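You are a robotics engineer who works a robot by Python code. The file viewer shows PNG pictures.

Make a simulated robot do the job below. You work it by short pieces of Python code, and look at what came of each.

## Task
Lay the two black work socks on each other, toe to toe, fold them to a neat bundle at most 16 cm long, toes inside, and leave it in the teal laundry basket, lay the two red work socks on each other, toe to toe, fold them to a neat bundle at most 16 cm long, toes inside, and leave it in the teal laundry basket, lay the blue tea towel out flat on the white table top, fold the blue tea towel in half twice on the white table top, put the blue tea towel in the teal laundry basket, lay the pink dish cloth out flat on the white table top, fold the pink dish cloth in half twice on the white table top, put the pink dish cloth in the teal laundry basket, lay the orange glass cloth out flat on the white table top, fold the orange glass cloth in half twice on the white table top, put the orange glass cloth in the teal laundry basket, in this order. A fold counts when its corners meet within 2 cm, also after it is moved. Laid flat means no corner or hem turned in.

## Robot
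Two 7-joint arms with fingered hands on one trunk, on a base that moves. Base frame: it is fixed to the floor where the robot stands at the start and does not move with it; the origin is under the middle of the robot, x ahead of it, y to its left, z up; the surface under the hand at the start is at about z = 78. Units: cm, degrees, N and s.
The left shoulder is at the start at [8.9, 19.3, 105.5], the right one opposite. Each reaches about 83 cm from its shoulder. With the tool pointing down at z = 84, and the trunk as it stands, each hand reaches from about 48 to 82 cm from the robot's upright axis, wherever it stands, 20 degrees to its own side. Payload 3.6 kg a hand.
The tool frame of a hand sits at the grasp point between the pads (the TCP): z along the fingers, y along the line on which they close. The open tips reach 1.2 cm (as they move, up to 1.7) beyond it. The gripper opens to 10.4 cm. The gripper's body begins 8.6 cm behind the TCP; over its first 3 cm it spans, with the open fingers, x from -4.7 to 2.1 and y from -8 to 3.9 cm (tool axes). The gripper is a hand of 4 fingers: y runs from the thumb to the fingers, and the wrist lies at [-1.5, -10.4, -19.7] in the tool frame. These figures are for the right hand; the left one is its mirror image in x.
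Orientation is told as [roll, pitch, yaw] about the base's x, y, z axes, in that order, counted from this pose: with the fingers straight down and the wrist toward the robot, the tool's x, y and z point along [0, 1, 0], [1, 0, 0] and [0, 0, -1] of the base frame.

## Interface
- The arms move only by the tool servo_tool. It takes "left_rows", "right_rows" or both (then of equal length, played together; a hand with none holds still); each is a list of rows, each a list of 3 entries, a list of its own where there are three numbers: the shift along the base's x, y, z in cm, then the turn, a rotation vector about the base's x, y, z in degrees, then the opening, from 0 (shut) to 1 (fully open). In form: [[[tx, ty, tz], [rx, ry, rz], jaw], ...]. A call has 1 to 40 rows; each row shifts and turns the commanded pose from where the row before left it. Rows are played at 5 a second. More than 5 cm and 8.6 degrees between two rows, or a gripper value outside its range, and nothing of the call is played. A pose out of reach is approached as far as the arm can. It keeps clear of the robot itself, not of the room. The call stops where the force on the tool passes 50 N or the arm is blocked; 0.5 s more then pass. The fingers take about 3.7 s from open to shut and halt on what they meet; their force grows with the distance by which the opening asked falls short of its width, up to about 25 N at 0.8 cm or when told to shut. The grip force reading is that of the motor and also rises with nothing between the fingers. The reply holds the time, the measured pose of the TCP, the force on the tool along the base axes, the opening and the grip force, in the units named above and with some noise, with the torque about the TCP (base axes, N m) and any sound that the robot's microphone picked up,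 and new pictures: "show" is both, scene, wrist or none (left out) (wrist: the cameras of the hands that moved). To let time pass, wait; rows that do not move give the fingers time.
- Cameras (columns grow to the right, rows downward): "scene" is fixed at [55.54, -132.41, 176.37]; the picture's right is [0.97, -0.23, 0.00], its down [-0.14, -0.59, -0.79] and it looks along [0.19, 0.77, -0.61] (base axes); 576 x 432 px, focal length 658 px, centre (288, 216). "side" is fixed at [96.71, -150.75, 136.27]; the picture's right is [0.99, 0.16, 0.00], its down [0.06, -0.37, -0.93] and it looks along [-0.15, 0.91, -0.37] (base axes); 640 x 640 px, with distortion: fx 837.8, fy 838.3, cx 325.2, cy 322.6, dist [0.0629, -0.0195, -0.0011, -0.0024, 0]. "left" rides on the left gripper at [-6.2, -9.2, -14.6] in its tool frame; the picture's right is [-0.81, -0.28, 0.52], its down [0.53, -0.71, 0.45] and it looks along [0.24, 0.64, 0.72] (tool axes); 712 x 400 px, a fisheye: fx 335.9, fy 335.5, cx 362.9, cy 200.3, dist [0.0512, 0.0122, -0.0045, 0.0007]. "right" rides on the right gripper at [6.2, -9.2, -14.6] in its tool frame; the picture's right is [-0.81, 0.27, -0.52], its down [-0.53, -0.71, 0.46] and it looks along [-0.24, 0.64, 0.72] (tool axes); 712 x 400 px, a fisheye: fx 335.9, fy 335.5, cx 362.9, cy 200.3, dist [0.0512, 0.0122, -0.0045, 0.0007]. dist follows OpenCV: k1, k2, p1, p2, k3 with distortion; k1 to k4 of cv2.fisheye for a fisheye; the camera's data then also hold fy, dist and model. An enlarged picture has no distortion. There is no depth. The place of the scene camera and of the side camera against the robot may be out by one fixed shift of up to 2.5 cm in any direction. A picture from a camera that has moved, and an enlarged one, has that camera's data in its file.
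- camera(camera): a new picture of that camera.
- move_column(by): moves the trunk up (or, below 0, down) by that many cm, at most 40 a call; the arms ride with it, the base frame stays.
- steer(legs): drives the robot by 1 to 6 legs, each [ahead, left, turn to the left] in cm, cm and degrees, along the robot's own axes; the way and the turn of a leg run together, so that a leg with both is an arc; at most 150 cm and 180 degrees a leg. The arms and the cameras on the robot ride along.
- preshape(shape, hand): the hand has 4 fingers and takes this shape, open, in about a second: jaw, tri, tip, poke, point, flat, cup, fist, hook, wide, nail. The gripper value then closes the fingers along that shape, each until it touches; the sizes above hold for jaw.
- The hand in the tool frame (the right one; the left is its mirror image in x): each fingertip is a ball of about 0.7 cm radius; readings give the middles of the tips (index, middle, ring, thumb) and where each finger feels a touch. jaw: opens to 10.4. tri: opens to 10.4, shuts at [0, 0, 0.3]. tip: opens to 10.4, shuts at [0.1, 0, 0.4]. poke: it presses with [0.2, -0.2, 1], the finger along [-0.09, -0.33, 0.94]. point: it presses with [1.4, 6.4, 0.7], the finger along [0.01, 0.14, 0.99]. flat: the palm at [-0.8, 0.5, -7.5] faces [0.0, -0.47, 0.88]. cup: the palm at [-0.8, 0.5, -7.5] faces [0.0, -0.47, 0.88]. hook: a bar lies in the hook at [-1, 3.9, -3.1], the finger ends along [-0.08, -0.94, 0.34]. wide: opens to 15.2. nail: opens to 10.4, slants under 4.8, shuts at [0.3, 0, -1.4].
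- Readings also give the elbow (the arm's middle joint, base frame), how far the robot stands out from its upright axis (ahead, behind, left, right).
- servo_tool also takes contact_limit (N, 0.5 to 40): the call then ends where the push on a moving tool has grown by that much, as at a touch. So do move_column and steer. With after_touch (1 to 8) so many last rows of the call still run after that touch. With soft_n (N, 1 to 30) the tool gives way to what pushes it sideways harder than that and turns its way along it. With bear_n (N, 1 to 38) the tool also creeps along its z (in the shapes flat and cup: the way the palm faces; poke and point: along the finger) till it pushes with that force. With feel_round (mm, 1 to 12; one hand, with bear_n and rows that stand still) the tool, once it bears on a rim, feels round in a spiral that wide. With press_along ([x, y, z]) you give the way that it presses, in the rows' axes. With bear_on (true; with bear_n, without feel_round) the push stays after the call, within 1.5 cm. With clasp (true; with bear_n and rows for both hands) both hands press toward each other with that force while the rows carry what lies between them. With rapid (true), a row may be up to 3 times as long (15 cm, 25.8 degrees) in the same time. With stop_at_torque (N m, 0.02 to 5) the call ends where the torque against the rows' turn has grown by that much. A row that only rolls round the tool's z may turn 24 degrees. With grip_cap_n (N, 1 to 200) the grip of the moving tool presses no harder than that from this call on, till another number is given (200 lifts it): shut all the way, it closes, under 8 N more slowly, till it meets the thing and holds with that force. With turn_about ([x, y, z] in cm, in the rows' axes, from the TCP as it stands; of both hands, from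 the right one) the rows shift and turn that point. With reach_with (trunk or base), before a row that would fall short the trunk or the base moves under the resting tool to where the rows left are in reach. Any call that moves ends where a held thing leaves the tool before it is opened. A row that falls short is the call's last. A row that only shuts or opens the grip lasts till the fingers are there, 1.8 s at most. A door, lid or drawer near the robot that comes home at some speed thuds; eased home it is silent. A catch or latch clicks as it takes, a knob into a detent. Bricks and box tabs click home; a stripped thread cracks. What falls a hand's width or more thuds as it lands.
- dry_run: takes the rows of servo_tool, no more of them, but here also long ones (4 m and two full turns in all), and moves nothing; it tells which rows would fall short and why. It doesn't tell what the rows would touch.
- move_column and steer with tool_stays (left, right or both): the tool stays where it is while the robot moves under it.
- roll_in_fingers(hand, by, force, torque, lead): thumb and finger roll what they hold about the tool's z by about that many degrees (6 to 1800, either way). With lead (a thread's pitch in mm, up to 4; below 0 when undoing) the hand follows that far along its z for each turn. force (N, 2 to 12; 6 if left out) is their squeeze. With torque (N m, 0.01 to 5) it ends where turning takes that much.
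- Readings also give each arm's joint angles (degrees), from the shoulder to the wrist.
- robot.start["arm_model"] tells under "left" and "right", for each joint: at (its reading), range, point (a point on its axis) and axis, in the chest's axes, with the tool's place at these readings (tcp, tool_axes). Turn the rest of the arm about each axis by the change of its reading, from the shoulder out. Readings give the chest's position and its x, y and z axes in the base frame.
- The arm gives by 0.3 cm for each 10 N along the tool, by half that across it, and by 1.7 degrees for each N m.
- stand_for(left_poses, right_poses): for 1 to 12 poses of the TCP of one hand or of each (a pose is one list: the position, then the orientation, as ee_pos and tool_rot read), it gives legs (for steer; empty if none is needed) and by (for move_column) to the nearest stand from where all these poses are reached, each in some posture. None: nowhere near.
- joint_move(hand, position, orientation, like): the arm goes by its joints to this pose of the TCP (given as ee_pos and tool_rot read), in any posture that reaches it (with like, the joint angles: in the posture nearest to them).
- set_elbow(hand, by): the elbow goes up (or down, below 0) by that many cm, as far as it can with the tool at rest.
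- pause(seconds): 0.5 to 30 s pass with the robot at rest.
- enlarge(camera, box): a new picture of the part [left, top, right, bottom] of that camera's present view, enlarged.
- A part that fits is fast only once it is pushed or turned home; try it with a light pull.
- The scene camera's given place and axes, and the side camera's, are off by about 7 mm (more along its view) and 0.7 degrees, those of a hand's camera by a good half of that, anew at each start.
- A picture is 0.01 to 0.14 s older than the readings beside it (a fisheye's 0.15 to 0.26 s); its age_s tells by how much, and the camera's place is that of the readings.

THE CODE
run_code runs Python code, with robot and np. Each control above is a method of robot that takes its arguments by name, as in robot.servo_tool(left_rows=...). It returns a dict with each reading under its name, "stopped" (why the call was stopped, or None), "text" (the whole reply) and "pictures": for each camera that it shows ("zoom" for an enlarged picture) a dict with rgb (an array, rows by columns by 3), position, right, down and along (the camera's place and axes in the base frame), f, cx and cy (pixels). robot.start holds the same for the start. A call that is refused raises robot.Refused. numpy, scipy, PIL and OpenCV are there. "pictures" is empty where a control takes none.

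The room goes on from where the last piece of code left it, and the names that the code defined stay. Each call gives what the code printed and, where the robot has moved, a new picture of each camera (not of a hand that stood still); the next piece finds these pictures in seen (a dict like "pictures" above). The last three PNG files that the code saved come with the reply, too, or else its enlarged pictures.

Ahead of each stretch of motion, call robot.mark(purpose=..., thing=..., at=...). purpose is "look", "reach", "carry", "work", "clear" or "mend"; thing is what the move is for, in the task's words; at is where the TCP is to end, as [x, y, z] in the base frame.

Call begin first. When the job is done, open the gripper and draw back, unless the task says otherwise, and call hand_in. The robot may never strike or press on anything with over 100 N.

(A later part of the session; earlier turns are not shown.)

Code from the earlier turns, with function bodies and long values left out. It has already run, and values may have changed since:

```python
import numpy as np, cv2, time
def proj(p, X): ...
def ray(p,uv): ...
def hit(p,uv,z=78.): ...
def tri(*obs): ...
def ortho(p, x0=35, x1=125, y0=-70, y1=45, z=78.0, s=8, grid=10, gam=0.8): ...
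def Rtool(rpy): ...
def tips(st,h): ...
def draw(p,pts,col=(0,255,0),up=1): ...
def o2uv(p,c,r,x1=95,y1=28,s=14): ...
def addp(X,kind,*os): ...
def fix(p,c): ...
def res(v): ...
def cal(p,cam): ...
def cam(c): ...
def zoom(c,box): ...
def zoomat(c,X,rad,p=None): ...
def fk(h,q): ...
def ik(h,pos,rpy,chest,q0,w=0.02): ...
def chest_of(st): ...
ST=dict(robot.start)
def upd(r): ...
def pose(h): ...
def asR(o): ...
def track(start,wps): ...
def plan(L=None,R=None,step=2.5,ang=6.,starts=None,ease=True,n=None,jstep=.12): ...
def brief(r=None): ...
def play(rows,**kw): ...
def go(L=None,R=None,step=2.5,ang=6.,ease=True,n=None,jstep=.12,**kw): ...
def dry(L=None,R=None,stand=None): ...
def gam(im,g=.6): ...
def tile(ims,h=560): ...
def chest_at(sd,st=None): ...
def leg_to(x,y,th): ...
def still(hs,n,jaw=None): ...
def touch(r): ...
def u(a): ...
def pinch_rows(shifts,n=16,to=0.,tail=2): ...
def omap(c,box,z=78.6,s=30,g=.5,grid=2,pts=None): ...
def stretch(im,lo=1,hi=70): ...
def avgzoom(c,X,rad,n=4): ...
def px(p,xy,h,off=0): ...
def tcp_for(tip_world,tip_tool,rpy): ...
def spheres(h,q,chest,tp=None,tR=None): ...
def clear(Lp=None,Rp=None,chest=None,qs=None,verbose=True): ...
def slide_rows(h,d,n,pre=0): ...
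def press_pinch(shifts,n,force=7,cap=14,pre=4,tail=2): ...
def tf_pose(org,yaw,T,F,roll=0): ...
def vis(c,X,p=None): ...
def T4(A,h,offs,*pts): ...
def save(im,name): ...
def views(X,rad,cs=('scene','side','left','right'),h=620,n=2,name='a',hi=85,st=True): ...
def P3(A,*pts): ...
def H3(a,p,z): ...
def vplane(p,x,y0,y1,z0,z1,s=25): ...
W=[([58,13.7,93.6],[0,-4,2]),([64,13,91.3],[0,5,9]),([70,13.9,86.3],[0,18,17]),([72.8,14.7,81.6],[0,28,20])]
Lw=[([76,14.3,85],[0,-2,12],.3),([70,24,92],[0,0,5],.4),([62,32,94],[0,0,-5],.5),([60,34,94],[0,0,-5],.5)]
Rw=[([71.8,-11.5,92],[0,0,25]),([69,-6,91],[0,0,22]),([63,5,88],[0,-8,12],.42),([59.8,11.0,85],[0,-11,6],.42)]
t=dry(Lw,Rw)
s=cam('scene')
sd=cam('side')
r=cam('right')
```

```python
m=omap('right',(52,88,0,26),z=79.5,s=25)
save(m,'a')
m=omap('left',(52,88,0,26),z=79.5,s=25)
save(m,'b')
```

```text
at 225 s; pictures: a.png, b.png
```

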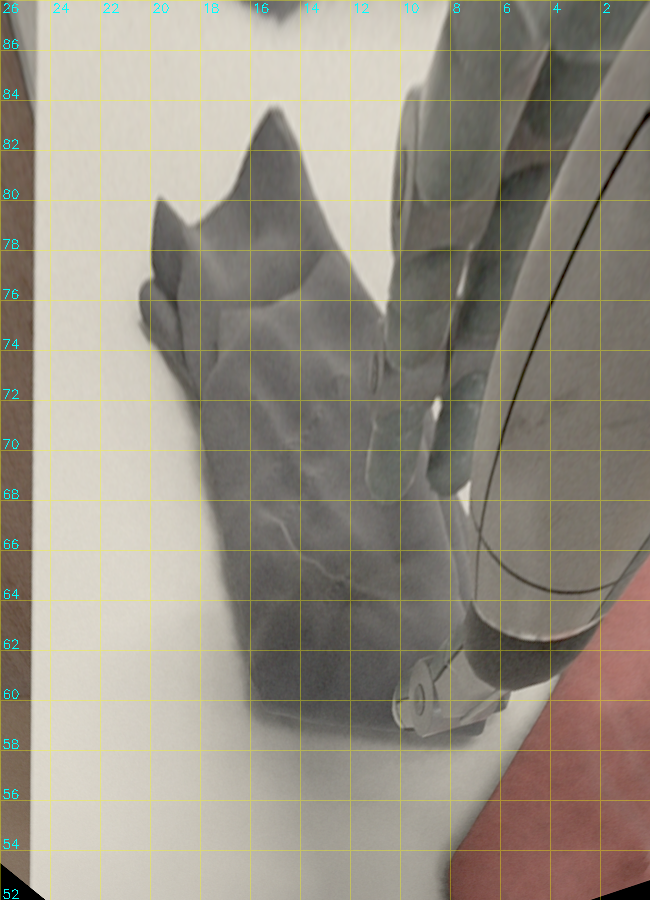

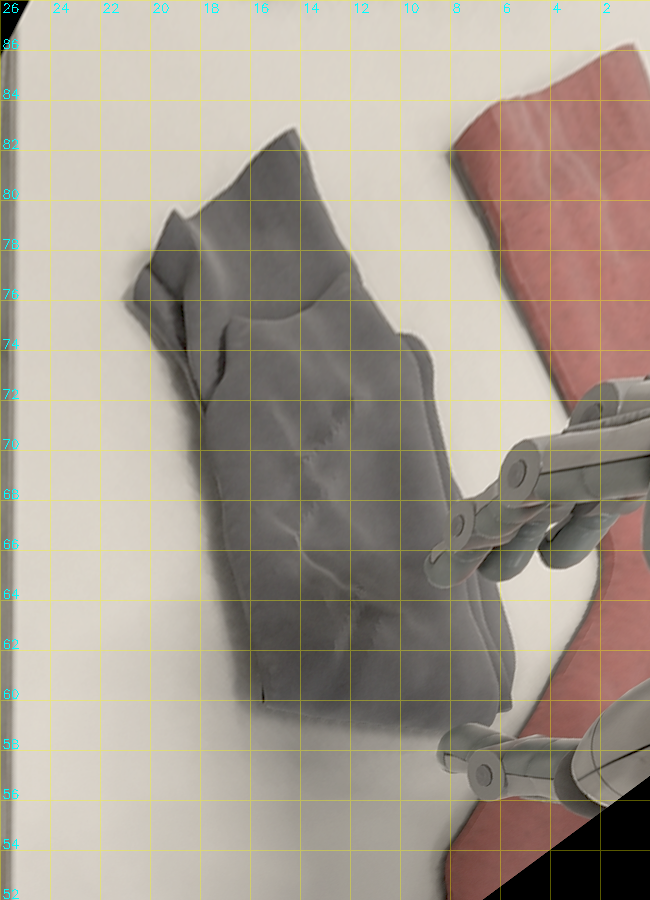

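```python
org=(59.1,11.2); yw=6
g0=tf_pose(org,yw,(-1.5,78.85),(3.5,79.7)); g1=tf_pose(org,yw,(-.3,78.95),(3.4,79.62)); g2=tf_pose(org,yw,(1.1,79.7),(3.1,79.6))
print(g0,g1,g2)
print(dry(None,[g0,g1,g2]))
robot.mark(purpose='reach',thing='black work socks',at=[float(x) for x in g2[0]])
r=go(R=[g0],step=1.0,contact_limit=8); touch(r)
print(tips(ST,'right'))
```

```text
(array([60.0307794 , 11.29782886, 79.6190814 ]), [0, np.float64(-10.551811383657883), 6], 0.3561469285352035) (array([60.57221384, 11.35473591, 79.62799438]), [0, np.float64(-11.48296295268839), 6], 0.23063855199679995) (array([61.19197964, 11.41987592, 79.99998247]), [0, np.float64(0.5734334742511811), 6], 0.062440042052639144)
every row is in reach
right fingertips at the last pose, as now bent (base frame): [[64.0, 12.3, 79.6], [64.2, 10.7, 79.6], [64.5, 9.0, 80.0], [58.2, 11.2, 79.7]]
t=228.0 stopped=None
 L pos[59.94, 34.02, 94.01] rot[0.1, -0.3, -4.8] F[-0.1, -0.1, 0.0] w=5.09 gf=0.1 elbow[28.9, 55.7, 107.7]
 R pos[60.06, 11.34, 79.77] rot[0.3, -10.4, 6.0] F[-1.1, -0.8, 6.0] w=3.73 gf=0.0 elbow[58.3, -17.4, 103.3]
   left_fingertips: [[-0.6, 3.19, 0.41], [1.13, 3.29, 0.38], [2.62, 3.24, 0.1], [-0.03, -3.49, 0.26]]
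   right_fingertips: [[0.61, 2.58, 0.29], [-1.1, 2.54, 0.36], [-2.82, 2.57, 0.05], [-0.08, -2.75, 0.28]]
   right_touch: [-, -, -, [0.35, -3.01, 1.17]]
[[62.57128252 12.21882486 79.95364904]
 [62.72503246 10.51595758 79.86877281]
 [62.88029733  8.80119396 80.17023346]
 [57.42854765 10.9844578  78.99776412]]
at 228 s; pictures: scene, right, side
```

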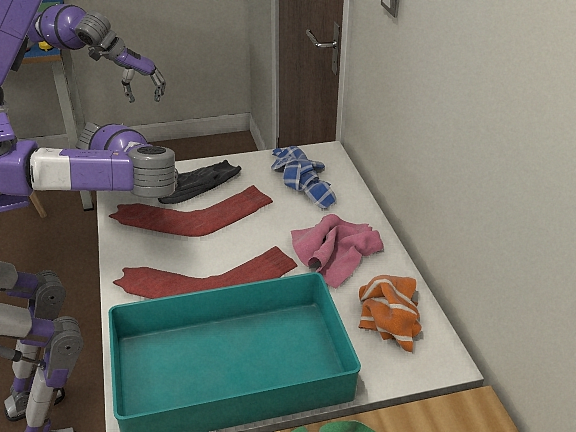

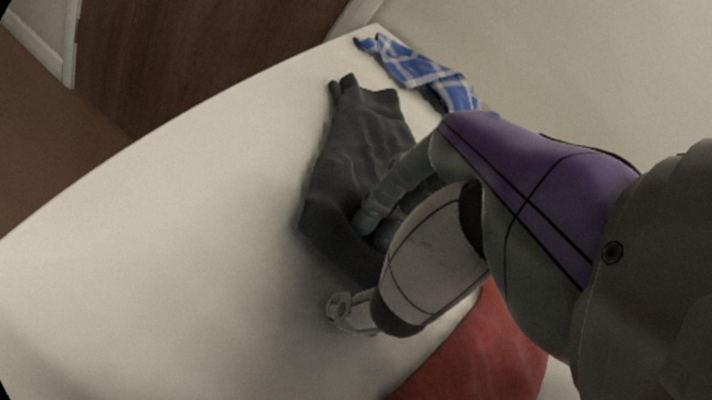

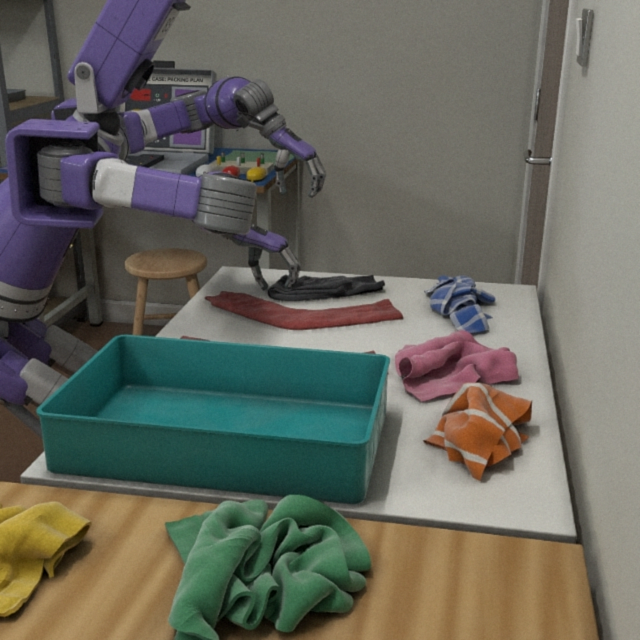

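```python
g0b=tf_pose(org,yw,(-1.5,79.05),(3.5,79.55)); g1=tf_pose(org,yw,(-.3,79.1),(3.4,79.55)); g2=tf_pose(org,yw,(1.1,79.7),(3.1,79.6))
r=go(R=[g0b,g1,g2,(g2[0],g2[1],0.),(g2[0],g2[1],0.)],step=.25,ang=2,jstep=.03,ease=False,grip_cap_n=14); touch(r)
print(tips(ST,'right'))
A=views([62,11,80],8,cs=('side','left','right'))
```

```text
t=231.6 stopped=None
 L pos[59.95, 34.03, 94.0] rot[0.1, -0.2, -4.8] F[-0.2, 0.0, 0.1] w=5.09 gf=0.0 elbow[28.9, 55.7, 107.7]
 R pos[61.19, 11.43, 79.93] rot[0.1, 0.4, 6.0] F[0.0, -0.3, 2.6] w=1.04 gf=13.6 elbow[58.1, -18.9, 104.4]
   left_fingertips: [[-0.6, 3.19, 0.41], [1.13, 3.29, 0.38], [2.62, 3.24, 0.1], [-0.03, -3.49, 0.26]]
   right_fingertips: [[0.61, 1.18, 0.21], [-1.09, 1.18, 0.26], [-2.74, 0.93, 0.08], [0.16, -0.49, -0.02]]
[[62.29825602 12.16021006 79.71283217]
 [62.47557727 10.46957354 79.65986648]
 [62.40068714  8.80230025 79.83872742]
 [60.68611607 11.53788565 79.95369955]]
at 232 s; pictures: scene, right, side, a.png
```

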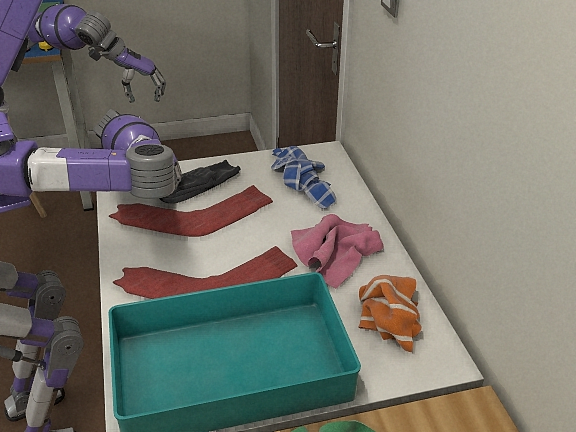

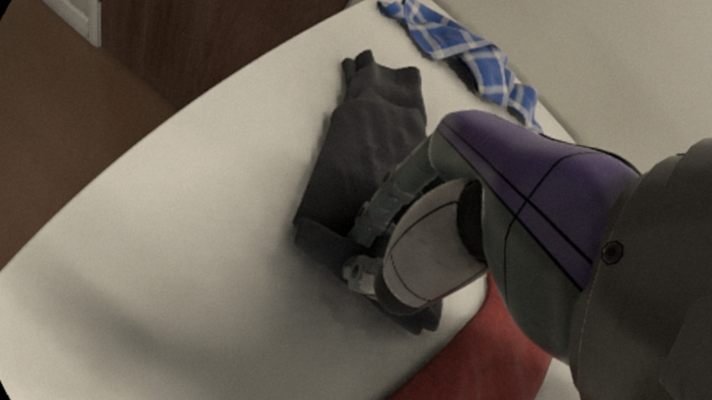

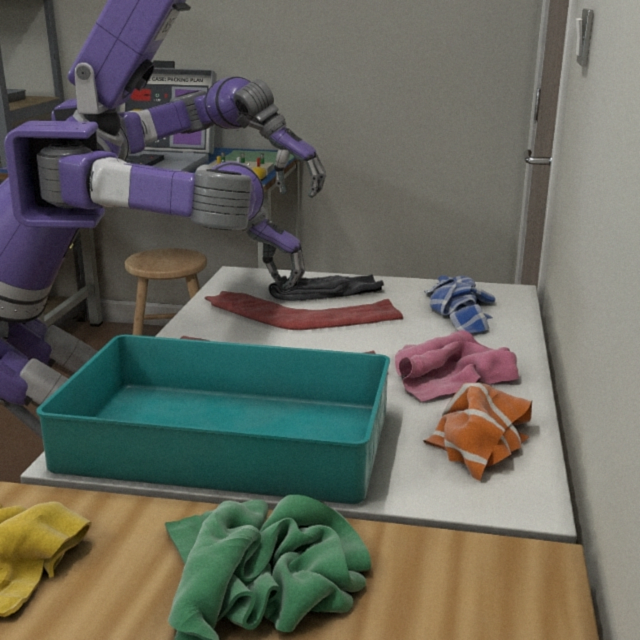

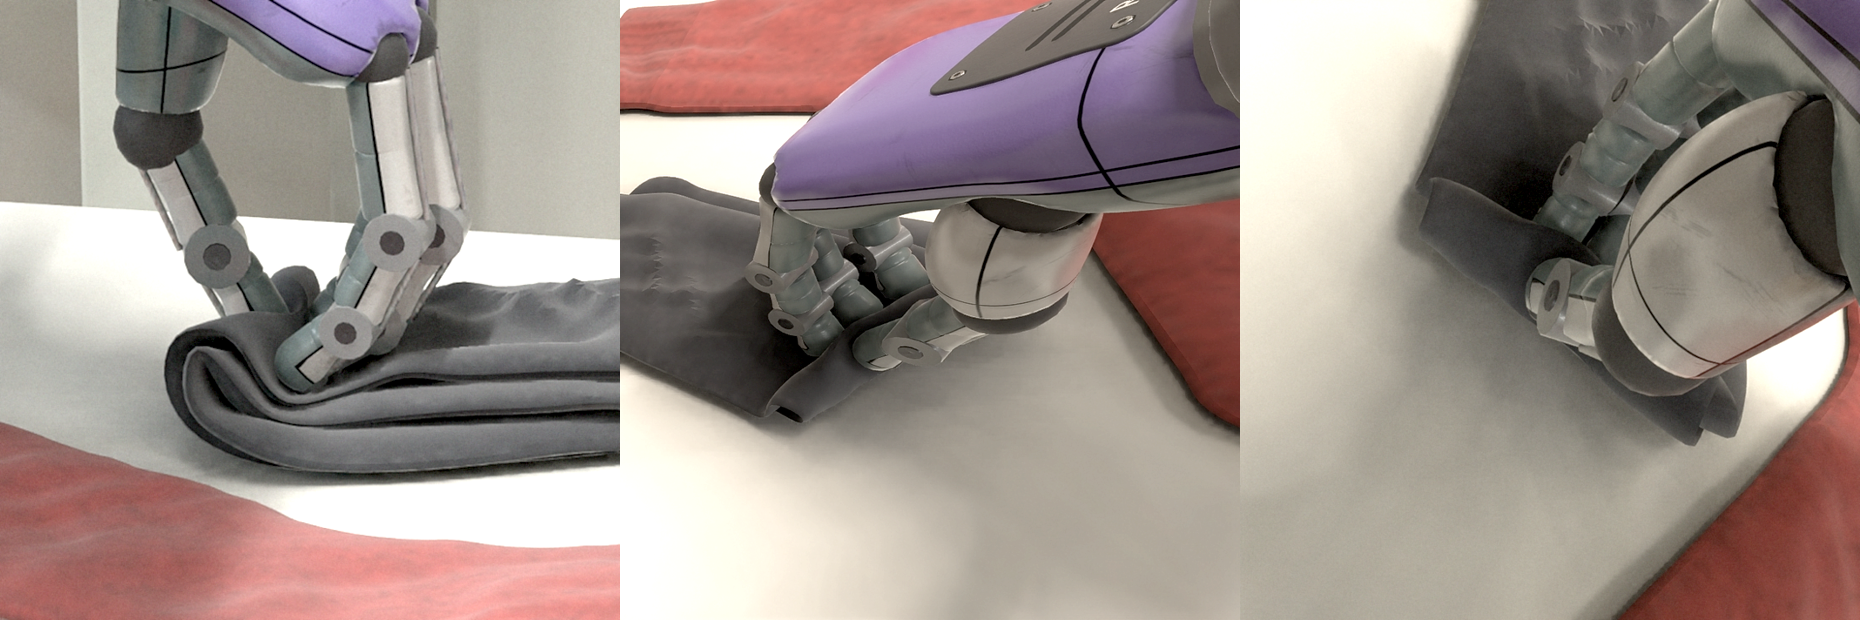

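```python
p0=np.array([61.2,11.43]); p1=np.array([77.8,16.4]); 
W=[]
for k in range(1,9):
    a=np.pi*k/8*0.86
    f=(1-np.cos(a))/(1-np.cos(np.pi*.86))
    xy=p0+(p1-p0)*f
    z=80.0+8.6*np.sin(a)+0.4*k/8
    W.append((np.r_[xy,z],[0,18*k/8,6+18*k/8],0.))
for w in W: print(np.round(w[0],1),np.round(w[1],1))
print(dry(None,W))
print(clear(None,(W[-1][0],W[-1][1])))
```

```text
[61.7 11.6 82.9] [0.  2.2 8.2]
[63.1 12.  85.5] [ 0.   4.5 10.5]
[65.3 12.7 87.4] [ 0.   6.8 12.8]
[68.  13.5 88.6] [ 0.  9. 15.]
[70.9 14.3 88.8] [ 0.  11.2 17.2]
[73.7 15.2 88. ] [ 0.  13.5 19.5]
[76.1 15.9 86.4] [ 0.  15.8 21.8]
[77.8 16.4 84.1] [ 0. 18. 24.]
every row is in reach
right fingertips at the last pose, as now bent (base frame): [[78.4, 17.3, 83.3], [79.2, 15.8, 83.3], [79.7, 14.1, 83.6], [77.3, 16.3, 84.1]]
gap (10.8, 'fingers', 'cam') lowest (87.0, 'right', 'knuckle') err 0 0.0
((10.8, 'fingers', 'cam'), {'left': (array([130.6,  61.4, -79.9, 122.9,  74.5, -74.1,  45.1]), 0), 'right': (array([123.,  19., -85.,  67.,  74., -79.,  39.]), 0.0)})
at 232 s; pictures: scene, side
```

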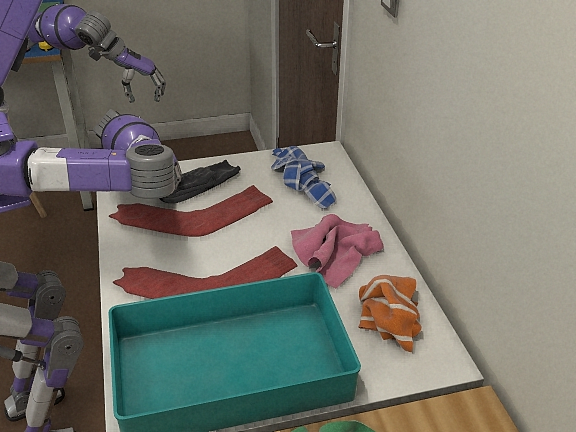

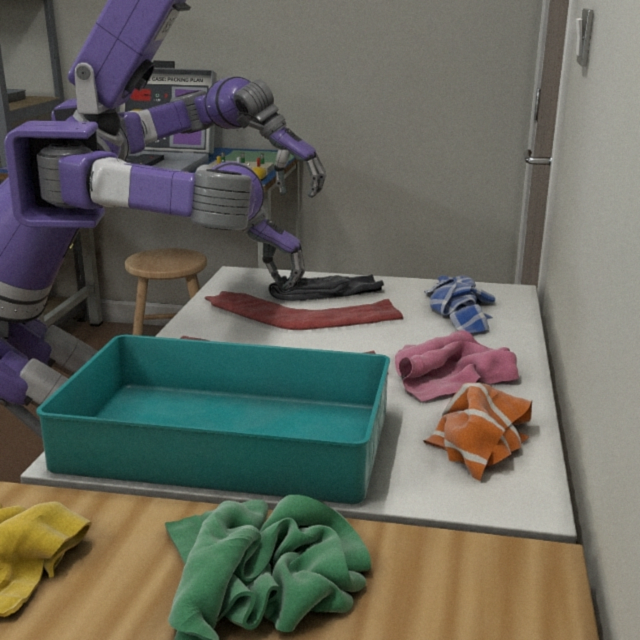

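```python
robot.mark(purpose='work',thing='black work socks',at=[float(x) for x in W[-1][0]])
r=go(R=W,step=1.2,ang=4); touch(r)
A=views([75,15,81],10,cs=('side','left','right'))
```

```text
t=236.7 stopped=None
 L pos[59.96, 34.03, 93.97] rot[0.1, -0.2, -4.8] F[-0.4, -0.1, -0.1] w=5.09 gf=0.0 elbow[28.8, 55.7, 107.9]
 R pos[77.82, 16.42, 83.98] rot[-0.1, 17.9, 24.0] F[0.1, 0.2, -0.5] w=0.68 gf=14.2 elbow[59.1, -10.7, 106.2]
   left_fingertips: [[-0.6, 3.19, 0.41], [1.13, 3.29, 0.38], [2.62, 3.24, 0.1], [-0.03, -3.49, 0.26]]
   right_fingertips: [[0.69, 1.04, 0.35], [-1.02, 0.97, 0.28], [-2.81, 0.63, 0.02], [0.03, -0.4, 0.11]]
at 240 s; pictures: scene, right, side, a.png
```

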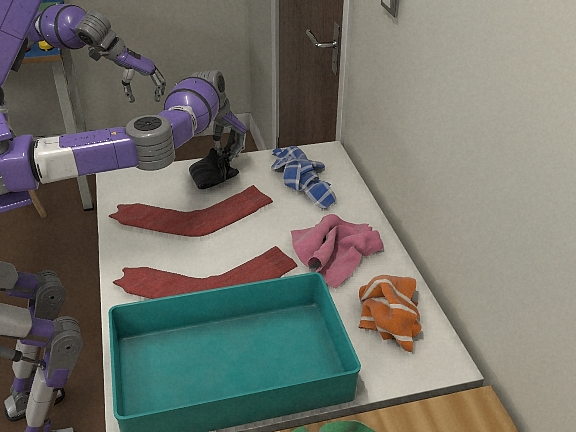

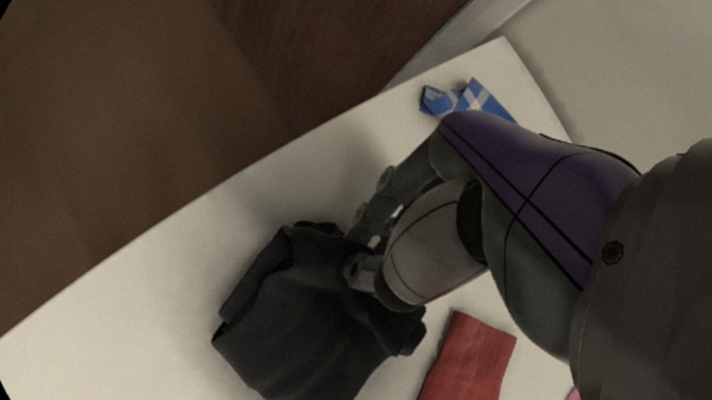

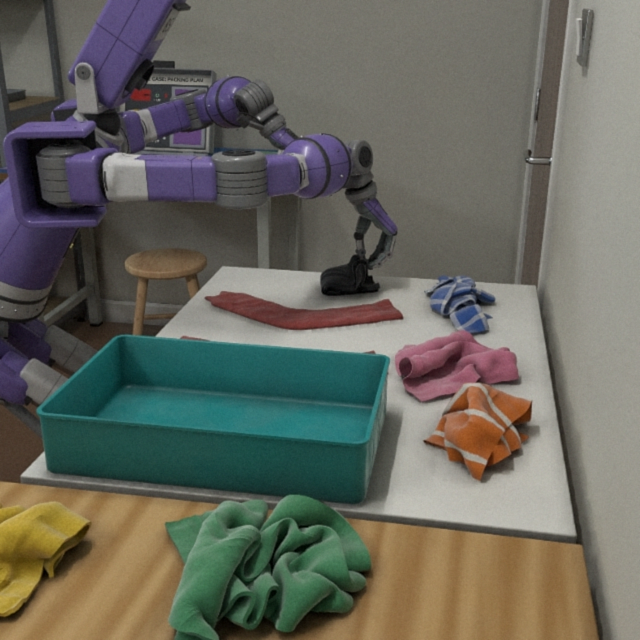

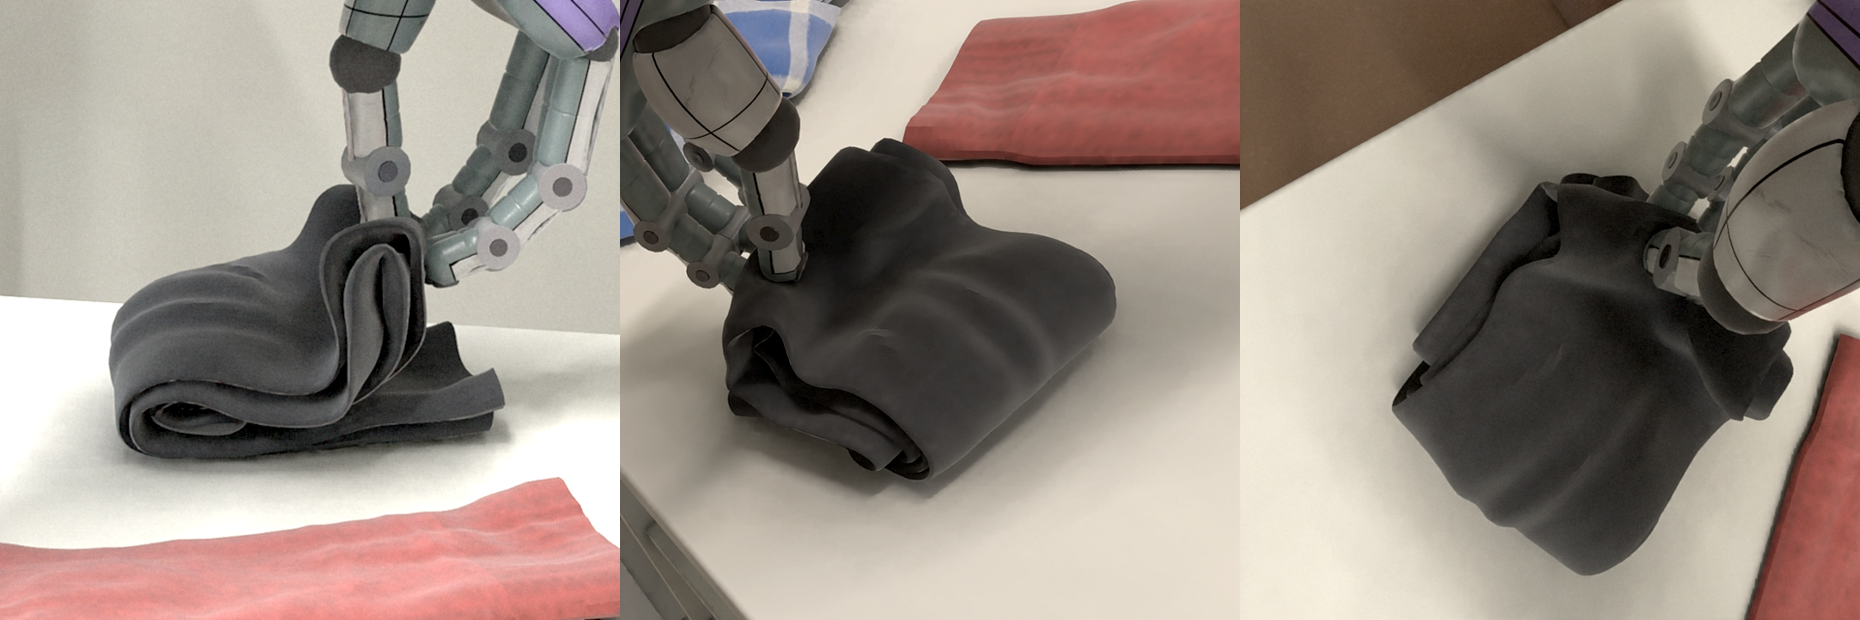

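```python
print(P3(A,(1400-1240+1240-5,400) if False else None,(930,478),(1397,400)))
p=np.array([77.8,16.4,0]); d=u(20)
W=[(p+d*1.0+[0,0,82.6],[0,8,24],0.),(p+d*1.8+[0,0,81.7],[0,-2,24],.12),(p+d*2.8+[0,0,81.3],[0,-8,24],.26),(p+d*3.6+[0,0,81.3],[0,-10,24],.34)]
print(dry(None,W))
robot.mark(purpose='work',thing='black work socks',at=[float(x) for x in W[-1][0]])
r=go(R=W,step=.4,ang=3,jstep=.04,ease=False); touch(r)
print(tips(ST,'right'))
A=views([75,15,81],10,cs=('side','left','right'))
```

```text
(array([68.55, 17.57, 79.19]), [0.02, 0.02])
every row is in reach
right fingertips at the last pose, as now bent (base frame): [[81.9, 18.7, 81.1], [82.5, 17.0, 81.2], [82.8, 15.2, 81.4], [80.8, 17.5, 81.2]]
t=246.0 stopped=None
 L pos[59.96, 34.03, 94.0] rot[0.1, -0.2, -4.8] F[-0.3, 0.1, 0.1] w=5.09 gf=0.1 elbow[28.8, 55.7, 108.0]
 R pos[81.19, 17.56, 81.34] rot[-0.1, -9.6, 23.8] F[-0.3, -0.4, 1.0] w=3.73 gf=0.0 elbow[58.6, -15.8, 103.2]
   left_fingertips: [[-0.6, 3.19, 0.41], [1.13, 3.29, 0.38], [2.62, 3.24, 0.1], [-0.03, -3.49, 0.26]]
   right_fingertips: [[0.57, 2.34, 0.44], [-1.12, 2.45, 0.44], [-2.8, 2.48, -0.02], [0.01, -2.7, 0.28]]
[[83.13860233 19.04157404 81.29542037]
 [83.91937889 17.5388644  81.31667323]
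 [84.5534372  15.98325119 81.77812487]
 [78.79309279 16.51323327 80.61362871]]
at 248 s; pictures: scene, right, side, a.png
```

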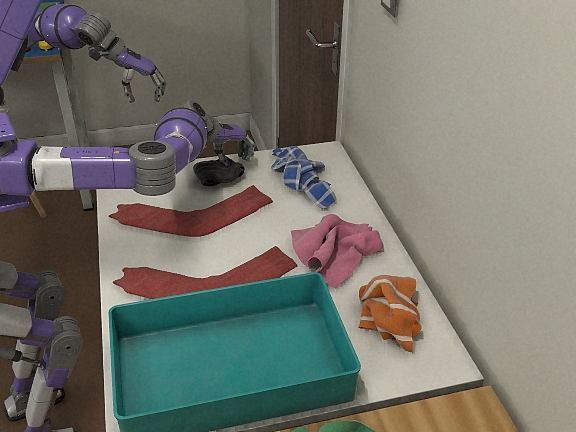

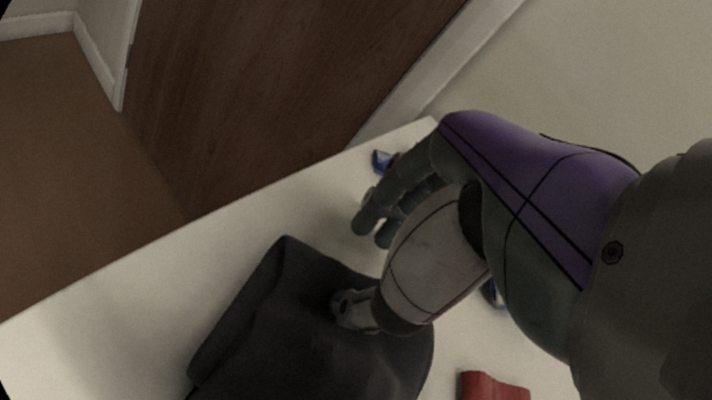

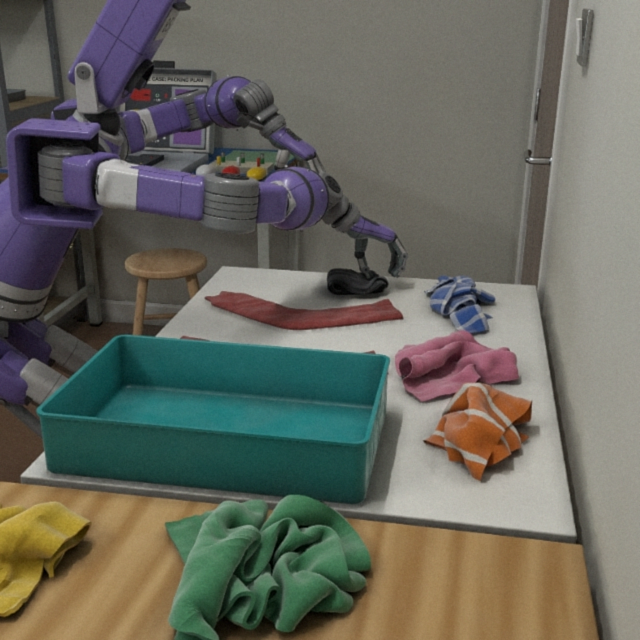

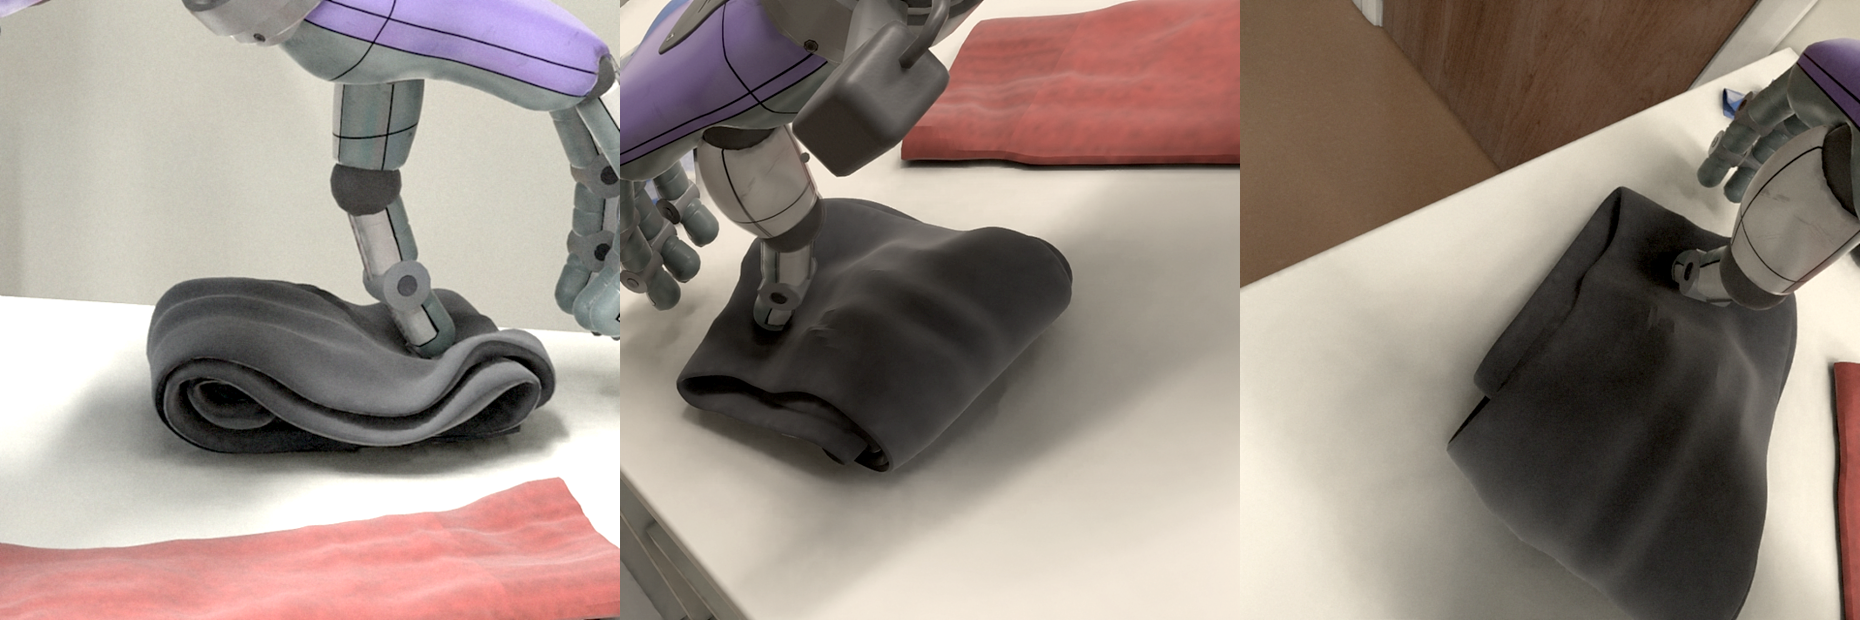

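```python
print('spine left',P3(A,None,(890,470),(1448,442)))
print('front left',P3(A,None,(680,385),(1620,190)))
print('spine right',P3(A,(155,400),(1072,275),None))
print('front right',H3(A[0],(553,385),79.8))
m1=omap('left',(62,90,4,26),z=80,s=25); m2=omap('right',(62,90,4,26),z=80,s=25); m3=omap('scene',(62,90,4,26),z=80,s=25)
save(tile([m1,m2,m3],700),'b')
```

```text
spine left (array([69.77, 18.32, 79.27]), [0.09, 0.09])
front left (array([78.69, 21.35, 80.42]), [0.04, 0.04])
spine right (array([71.21,  9.47, 80.02]), [0.24, 0.24])
front right [83.09 13.29 79.8 ]
at 248 s; pictures: b.png
```

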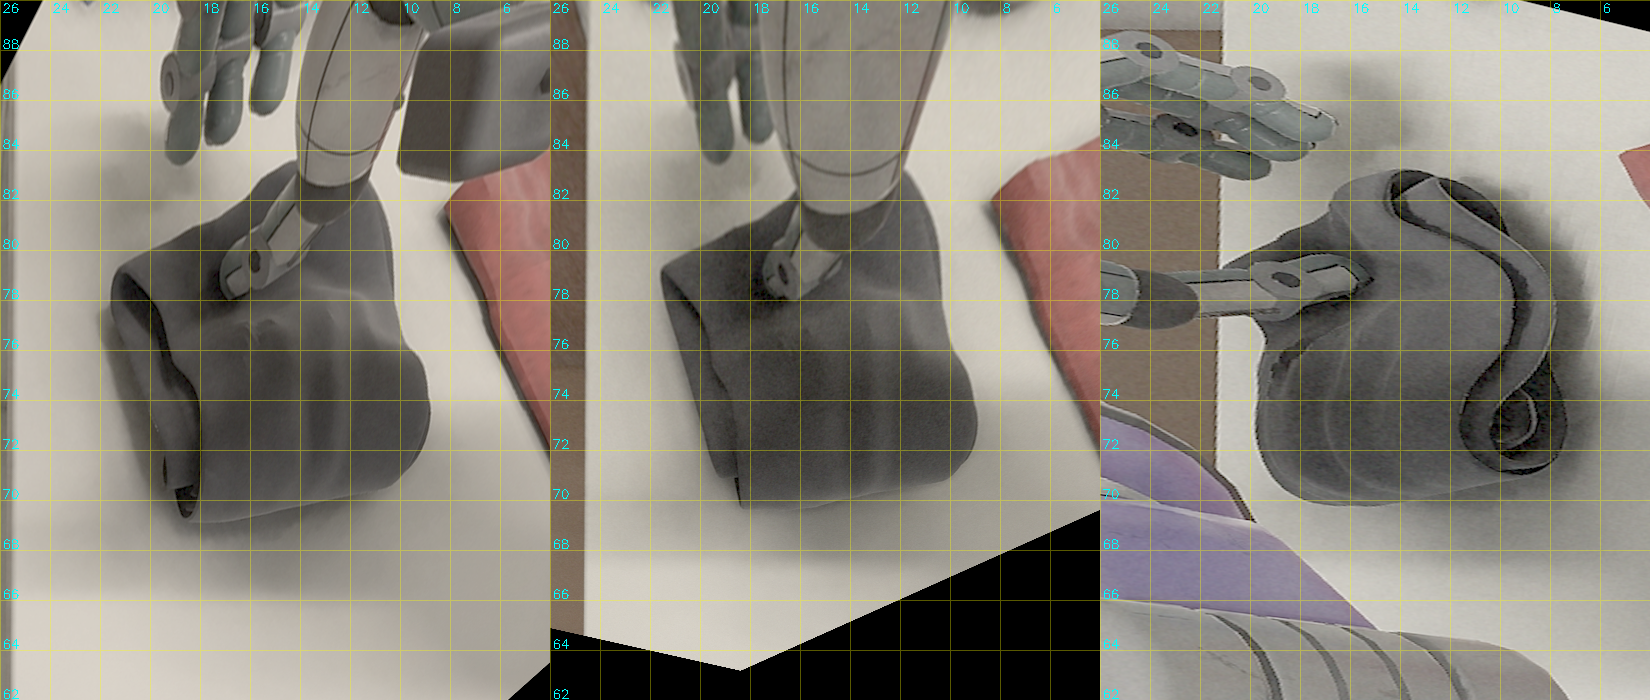

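```python
org=(70.2,14.3); yw=10
g0=tf_pose(org,yw,(-1.7,79.15),(6.0,80.9)); g1=tf_pose(org,yw,(1.0,79.15),(5.9,80.55)); g2=tf_pose(org,yw,(2.7,80.1),(5.6,80.45))
print(g0,g1,g2,sep='\n')
p=np.array(ST['left_ee_pos'] if False else [81.19,17.56,81.34])
W=[(p+[-0.3,0,3.0],[0,-10,23],.36),(np.array([76.5,16,86.0]),[0,-12,16],.55),(g0[0]+[0,0,4.5],g0[1],g0[2]),g0]
print(dry(None,W+[g1,g2]))
robot.mark(purpose='reach',thing='black work socks',at=[float(x) for x in g2[0]])
r=go(R=W[:3],step=1.5)
r=go(R=W[3:],step=.6,contact_limit=8); touch(r)
print(tips(ST,'right'))
A=views([74,15,81],10,cs=('side','left','right'))
```

```text
(array([72.23754646, 14.65927441, 80.36549314]), [0, np.float64(-13.384743957249244), 10], 0.6264459254425775)
(array([73.49770425, 14.88147423, 80.18498254]), [0, np.float64(-16.8448451107281), 10], 0.3584762605259676)
(array([74.23629692, 15.01170805, 80.62119975]), [0, np.float64(-8.450909797384), 10], 0.15033917069815372)
every row is in reach
right fingertips at the last pose, as now bent (base frame): [[76.5, 16.0, 80.6], [76.9, 14.4, 80.6], [77.1, 12.7, 81.0], [71.8, 14.6, 79.9]]
t=250.6 stopped=None
 L pos[59.97, 34.03, 94.01] rot[0.1, -0.2, -4.8] F[-0.2, 0.0, 0.1] w=5.09 gf=0.0 elbow[28.8, 55.7, 108.0]
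 R pos[72.19, 14.66, 84.88] rot[0.5, -13.5, 9.8] F[0.0, -0.5, 0.7] w=6.41 gf=0.0 elbow[58.2, -18.3, 104.5]
t=253.0 stopped=None
 L pos[59.96, 34.03, 93.99] rot[0.1, -0.2, -4.8] F[-0.2, 0.1, 0.0] w=5.09 gf=0.0 elbow[28.8, 55.7, 108.0]
 R pos[72.26, 14.69, 80.36] rot[0.0, -13.3, 10.0] F[-0.2, -0.3, 1.4] w=6.41 gf=0.1 elbow[58.1, -17.8, 102.3]
   left_fingertips: [[-0.6, 3.19, 0.41], [1.13, 3.29, 0.38], [2.62, 3.24, 0.1], [-0.03, -3.49, 0.26]]
   right_fingertips: [[0.58, 3.88, 0.42], [-1.17, 3.83, 0.42], [-2.67, 4.02, 0.03], [-0.05, -3.99, 0.29]]
[[75.97300616 15.9336506  80.84385785]
 [76.22897077 14.2017875  80.83235537]
 [76.58318156 12.7411045  81.25560458]
 [68.51039084 13.97807141 79.15987968]]
at 253 s; pictures: scene, right, side, a.png
```

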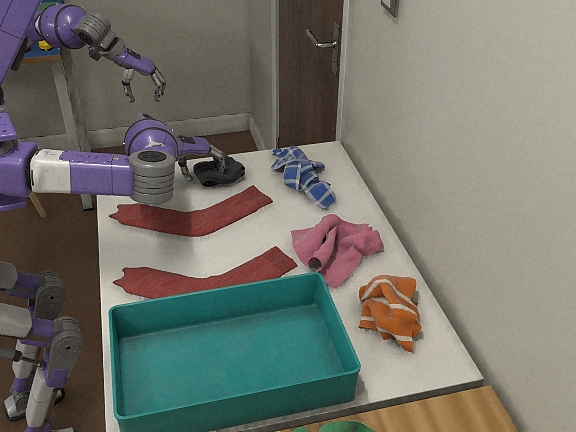

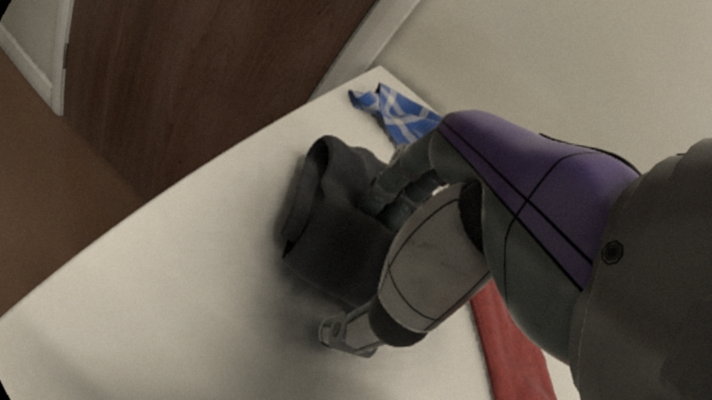

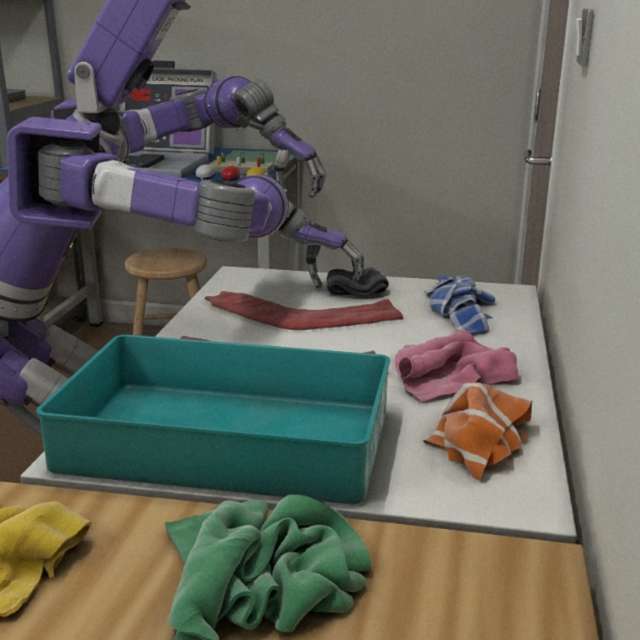

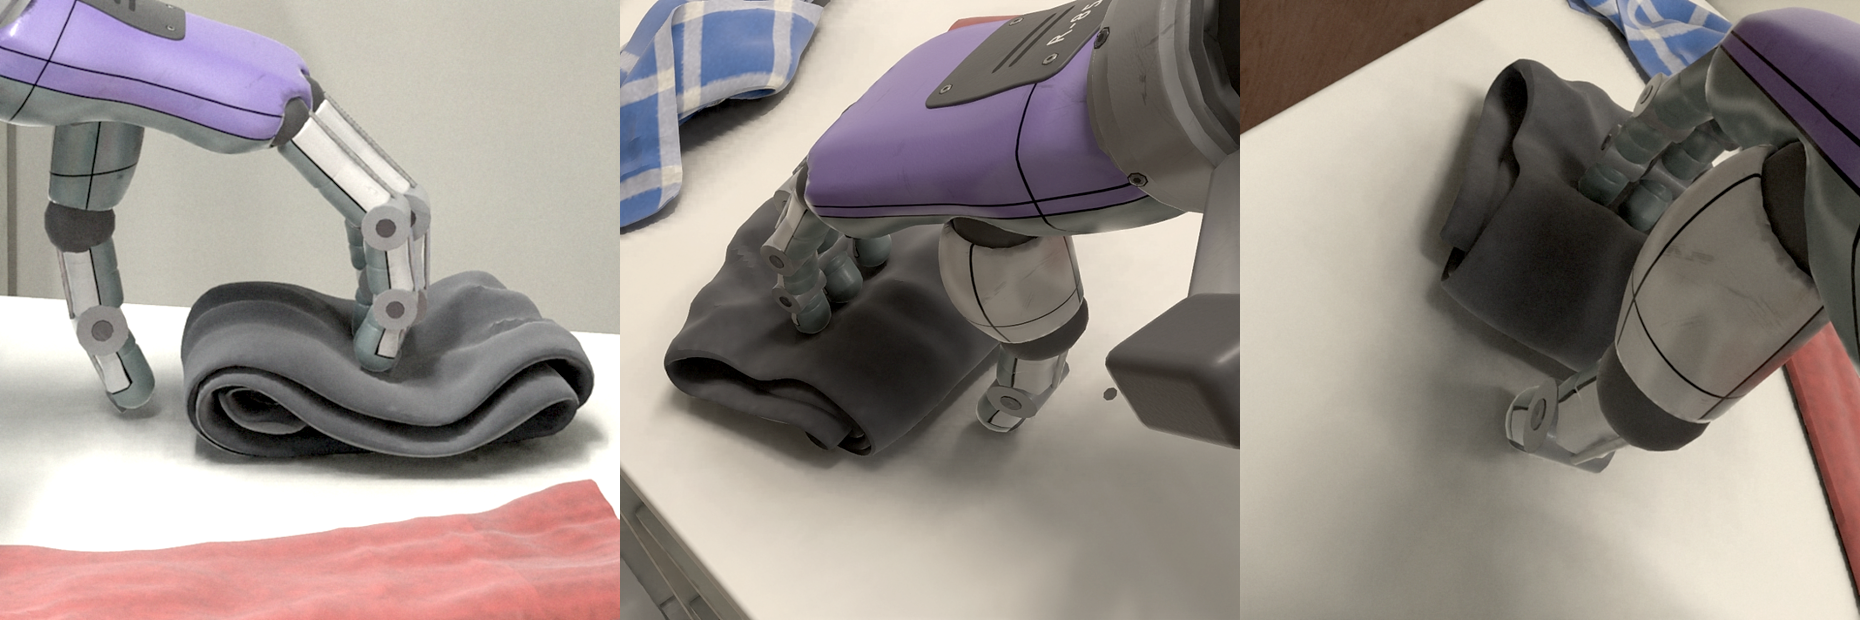

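```python
g0b=tf_pose(org,yw,(-1.0,79.1),(6.0,80.35)); g1=tf_pose(org,yw,(1.3,79.1),(5.9,80.2)); g2=tf_pose(org,yw,(2.9,79.7),(5.6,80.2))
r=go(R=[g0b,g1,g2,(g2[0],g2[1],0.),(g2[0],g2[1],0.)],step=.3,ang=2,jstep=.035,ease=False,grip_cap_n=16); touch(r)
print(tips(ST,'right'))
A=views([74,15,81],10,cs=('side','left','right'))
```

```text
t=257.1 stopped=None
 L pos[59.95, 34.03, 94.0] rot[0.1, -0.2, -4.8] F[-0.2, 0.1, 0.1] w=5.09 gf=0.1 elbow[28.8, 55.7, 108.0]
 R pos[74.33, 14.98, 80.34] rot[-0.2, -12.4, 10.1] F[-0.3, -0.3, 3.2] w=1.85 gf=15.3 elbow[58.2, -17.4, 102.3]
   left_fingertips: [[-0.6, 3.19, 0.41], [1.13, 3.29, 0.38], [2.62, 3.24, 0.1], [-0.03, -3.49, 0.26]]
   right_fingertips: [[0.66, 1.5, 0.36], [-1.17, 1.62, 0.33], [-2.82, 1.41, 0.14], [0.07, -1.01, 0.03]]
[[75.73337781 15.89908806 80.30825303]
 [76.16197039 14.11674414 80.36956013]
 [76.20789984 12.44963706 80.51565753]
 [73.35298428 14.87696205 80.09357868]]
at 257 s; pictures: scene, right, side, a.png
```

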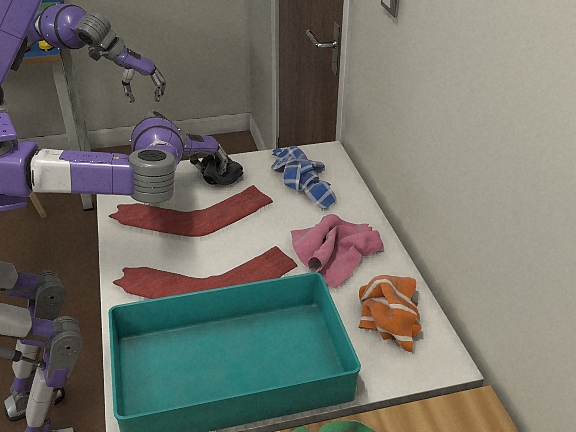

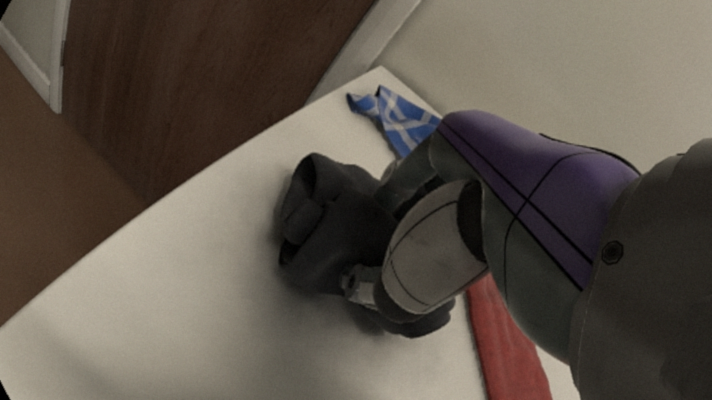

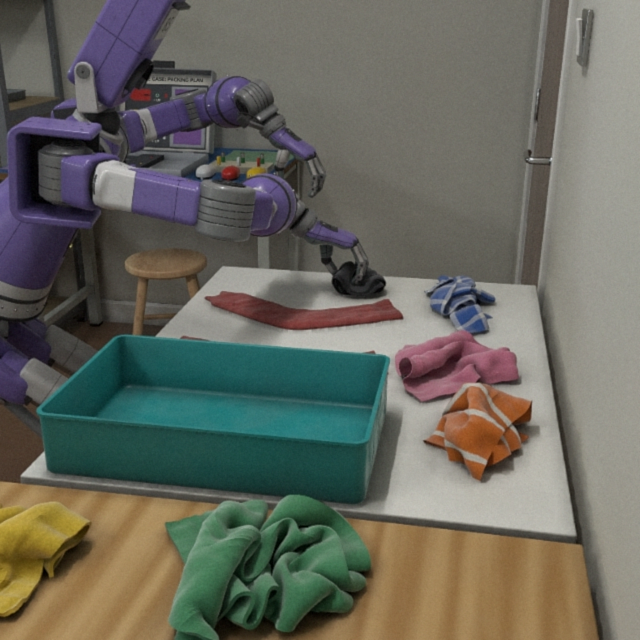

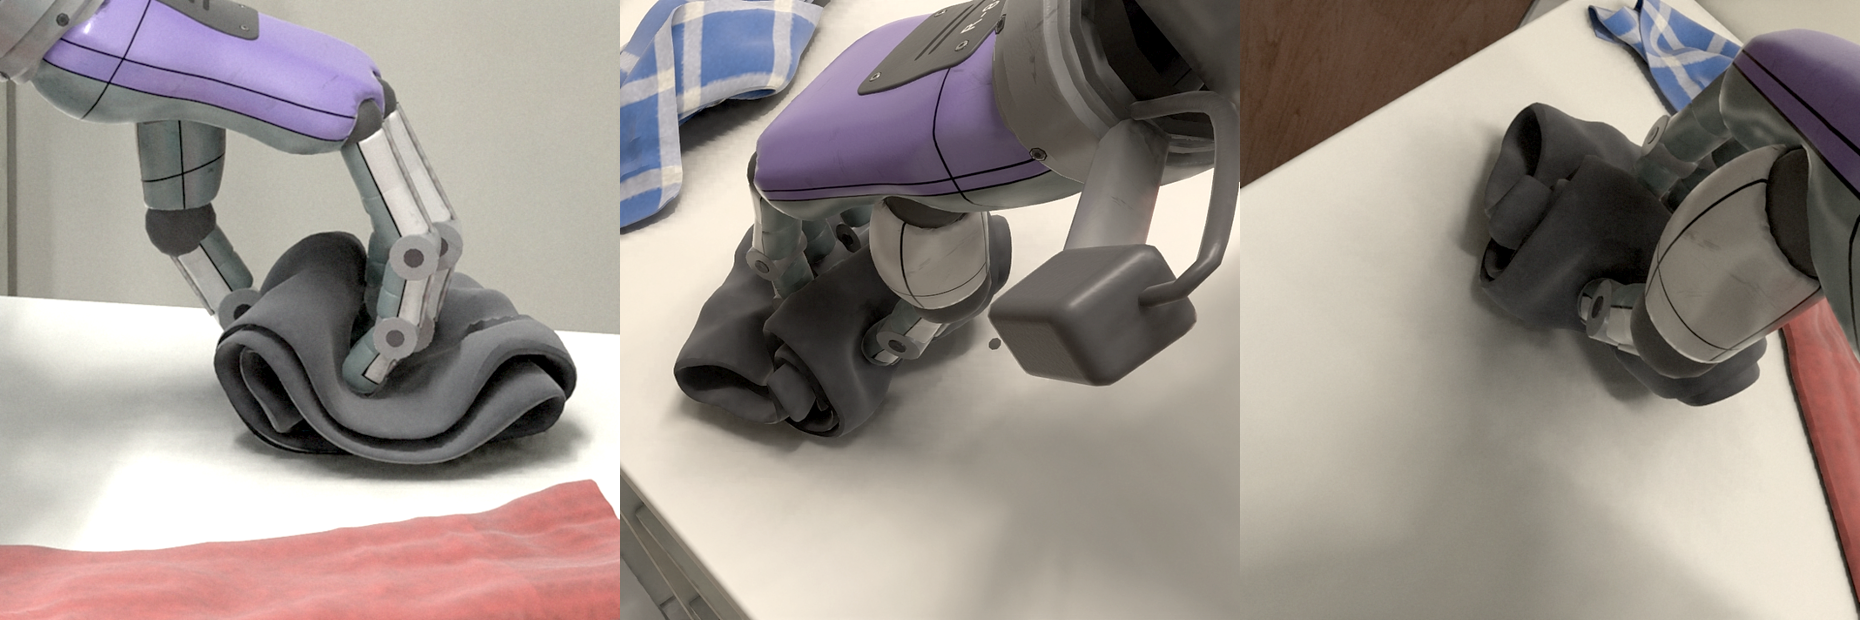

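```python
robot.mark(purpose='carry',thing='black work socks',at=[76,-55,81])
r=go(R=[([75.3,15.1,83],[0,-12,10],0.),([76.5,14.5,89],[0,-12,8],0.),([76.5,10,100],[0,-12,2],0.)],step=1.6); touch(r)
A=views([77,10,97],11,cs=('scene','side','left'))
```

```text
t=260.6 stopped=None
 L pos[59.96, 34.02, 94.0] rot[0.1, -0.2, -4.8] F[-0.3, 0.1, 0.0] w=5.09 gf=0.1 elbow[28.7, 55.7, 108.2]
 R pos[76.48, 9.97, 99.91] rot[-0.1, -11.8, 2.0] F[-0.1, -0.4, 0.6] w=1.33 gf=15.7 elbow[57.0, -20.0, 112.2]
   left_fingertips: [[-0.6, 3.19, 0.41], [1.13, 3.29, 0.38], [2.62, 3.24, 0.1], [-0.03, -3.49, 0.26]]
   right_fingertips: [[0.66, 1.5, 0.36], [-1.13, 1.5, 0.39], [-2.66, 1.15, 0.11], [0.05, -0.97, 0.22]]
at 263 s; pictures: scene, right, side, a.png
```

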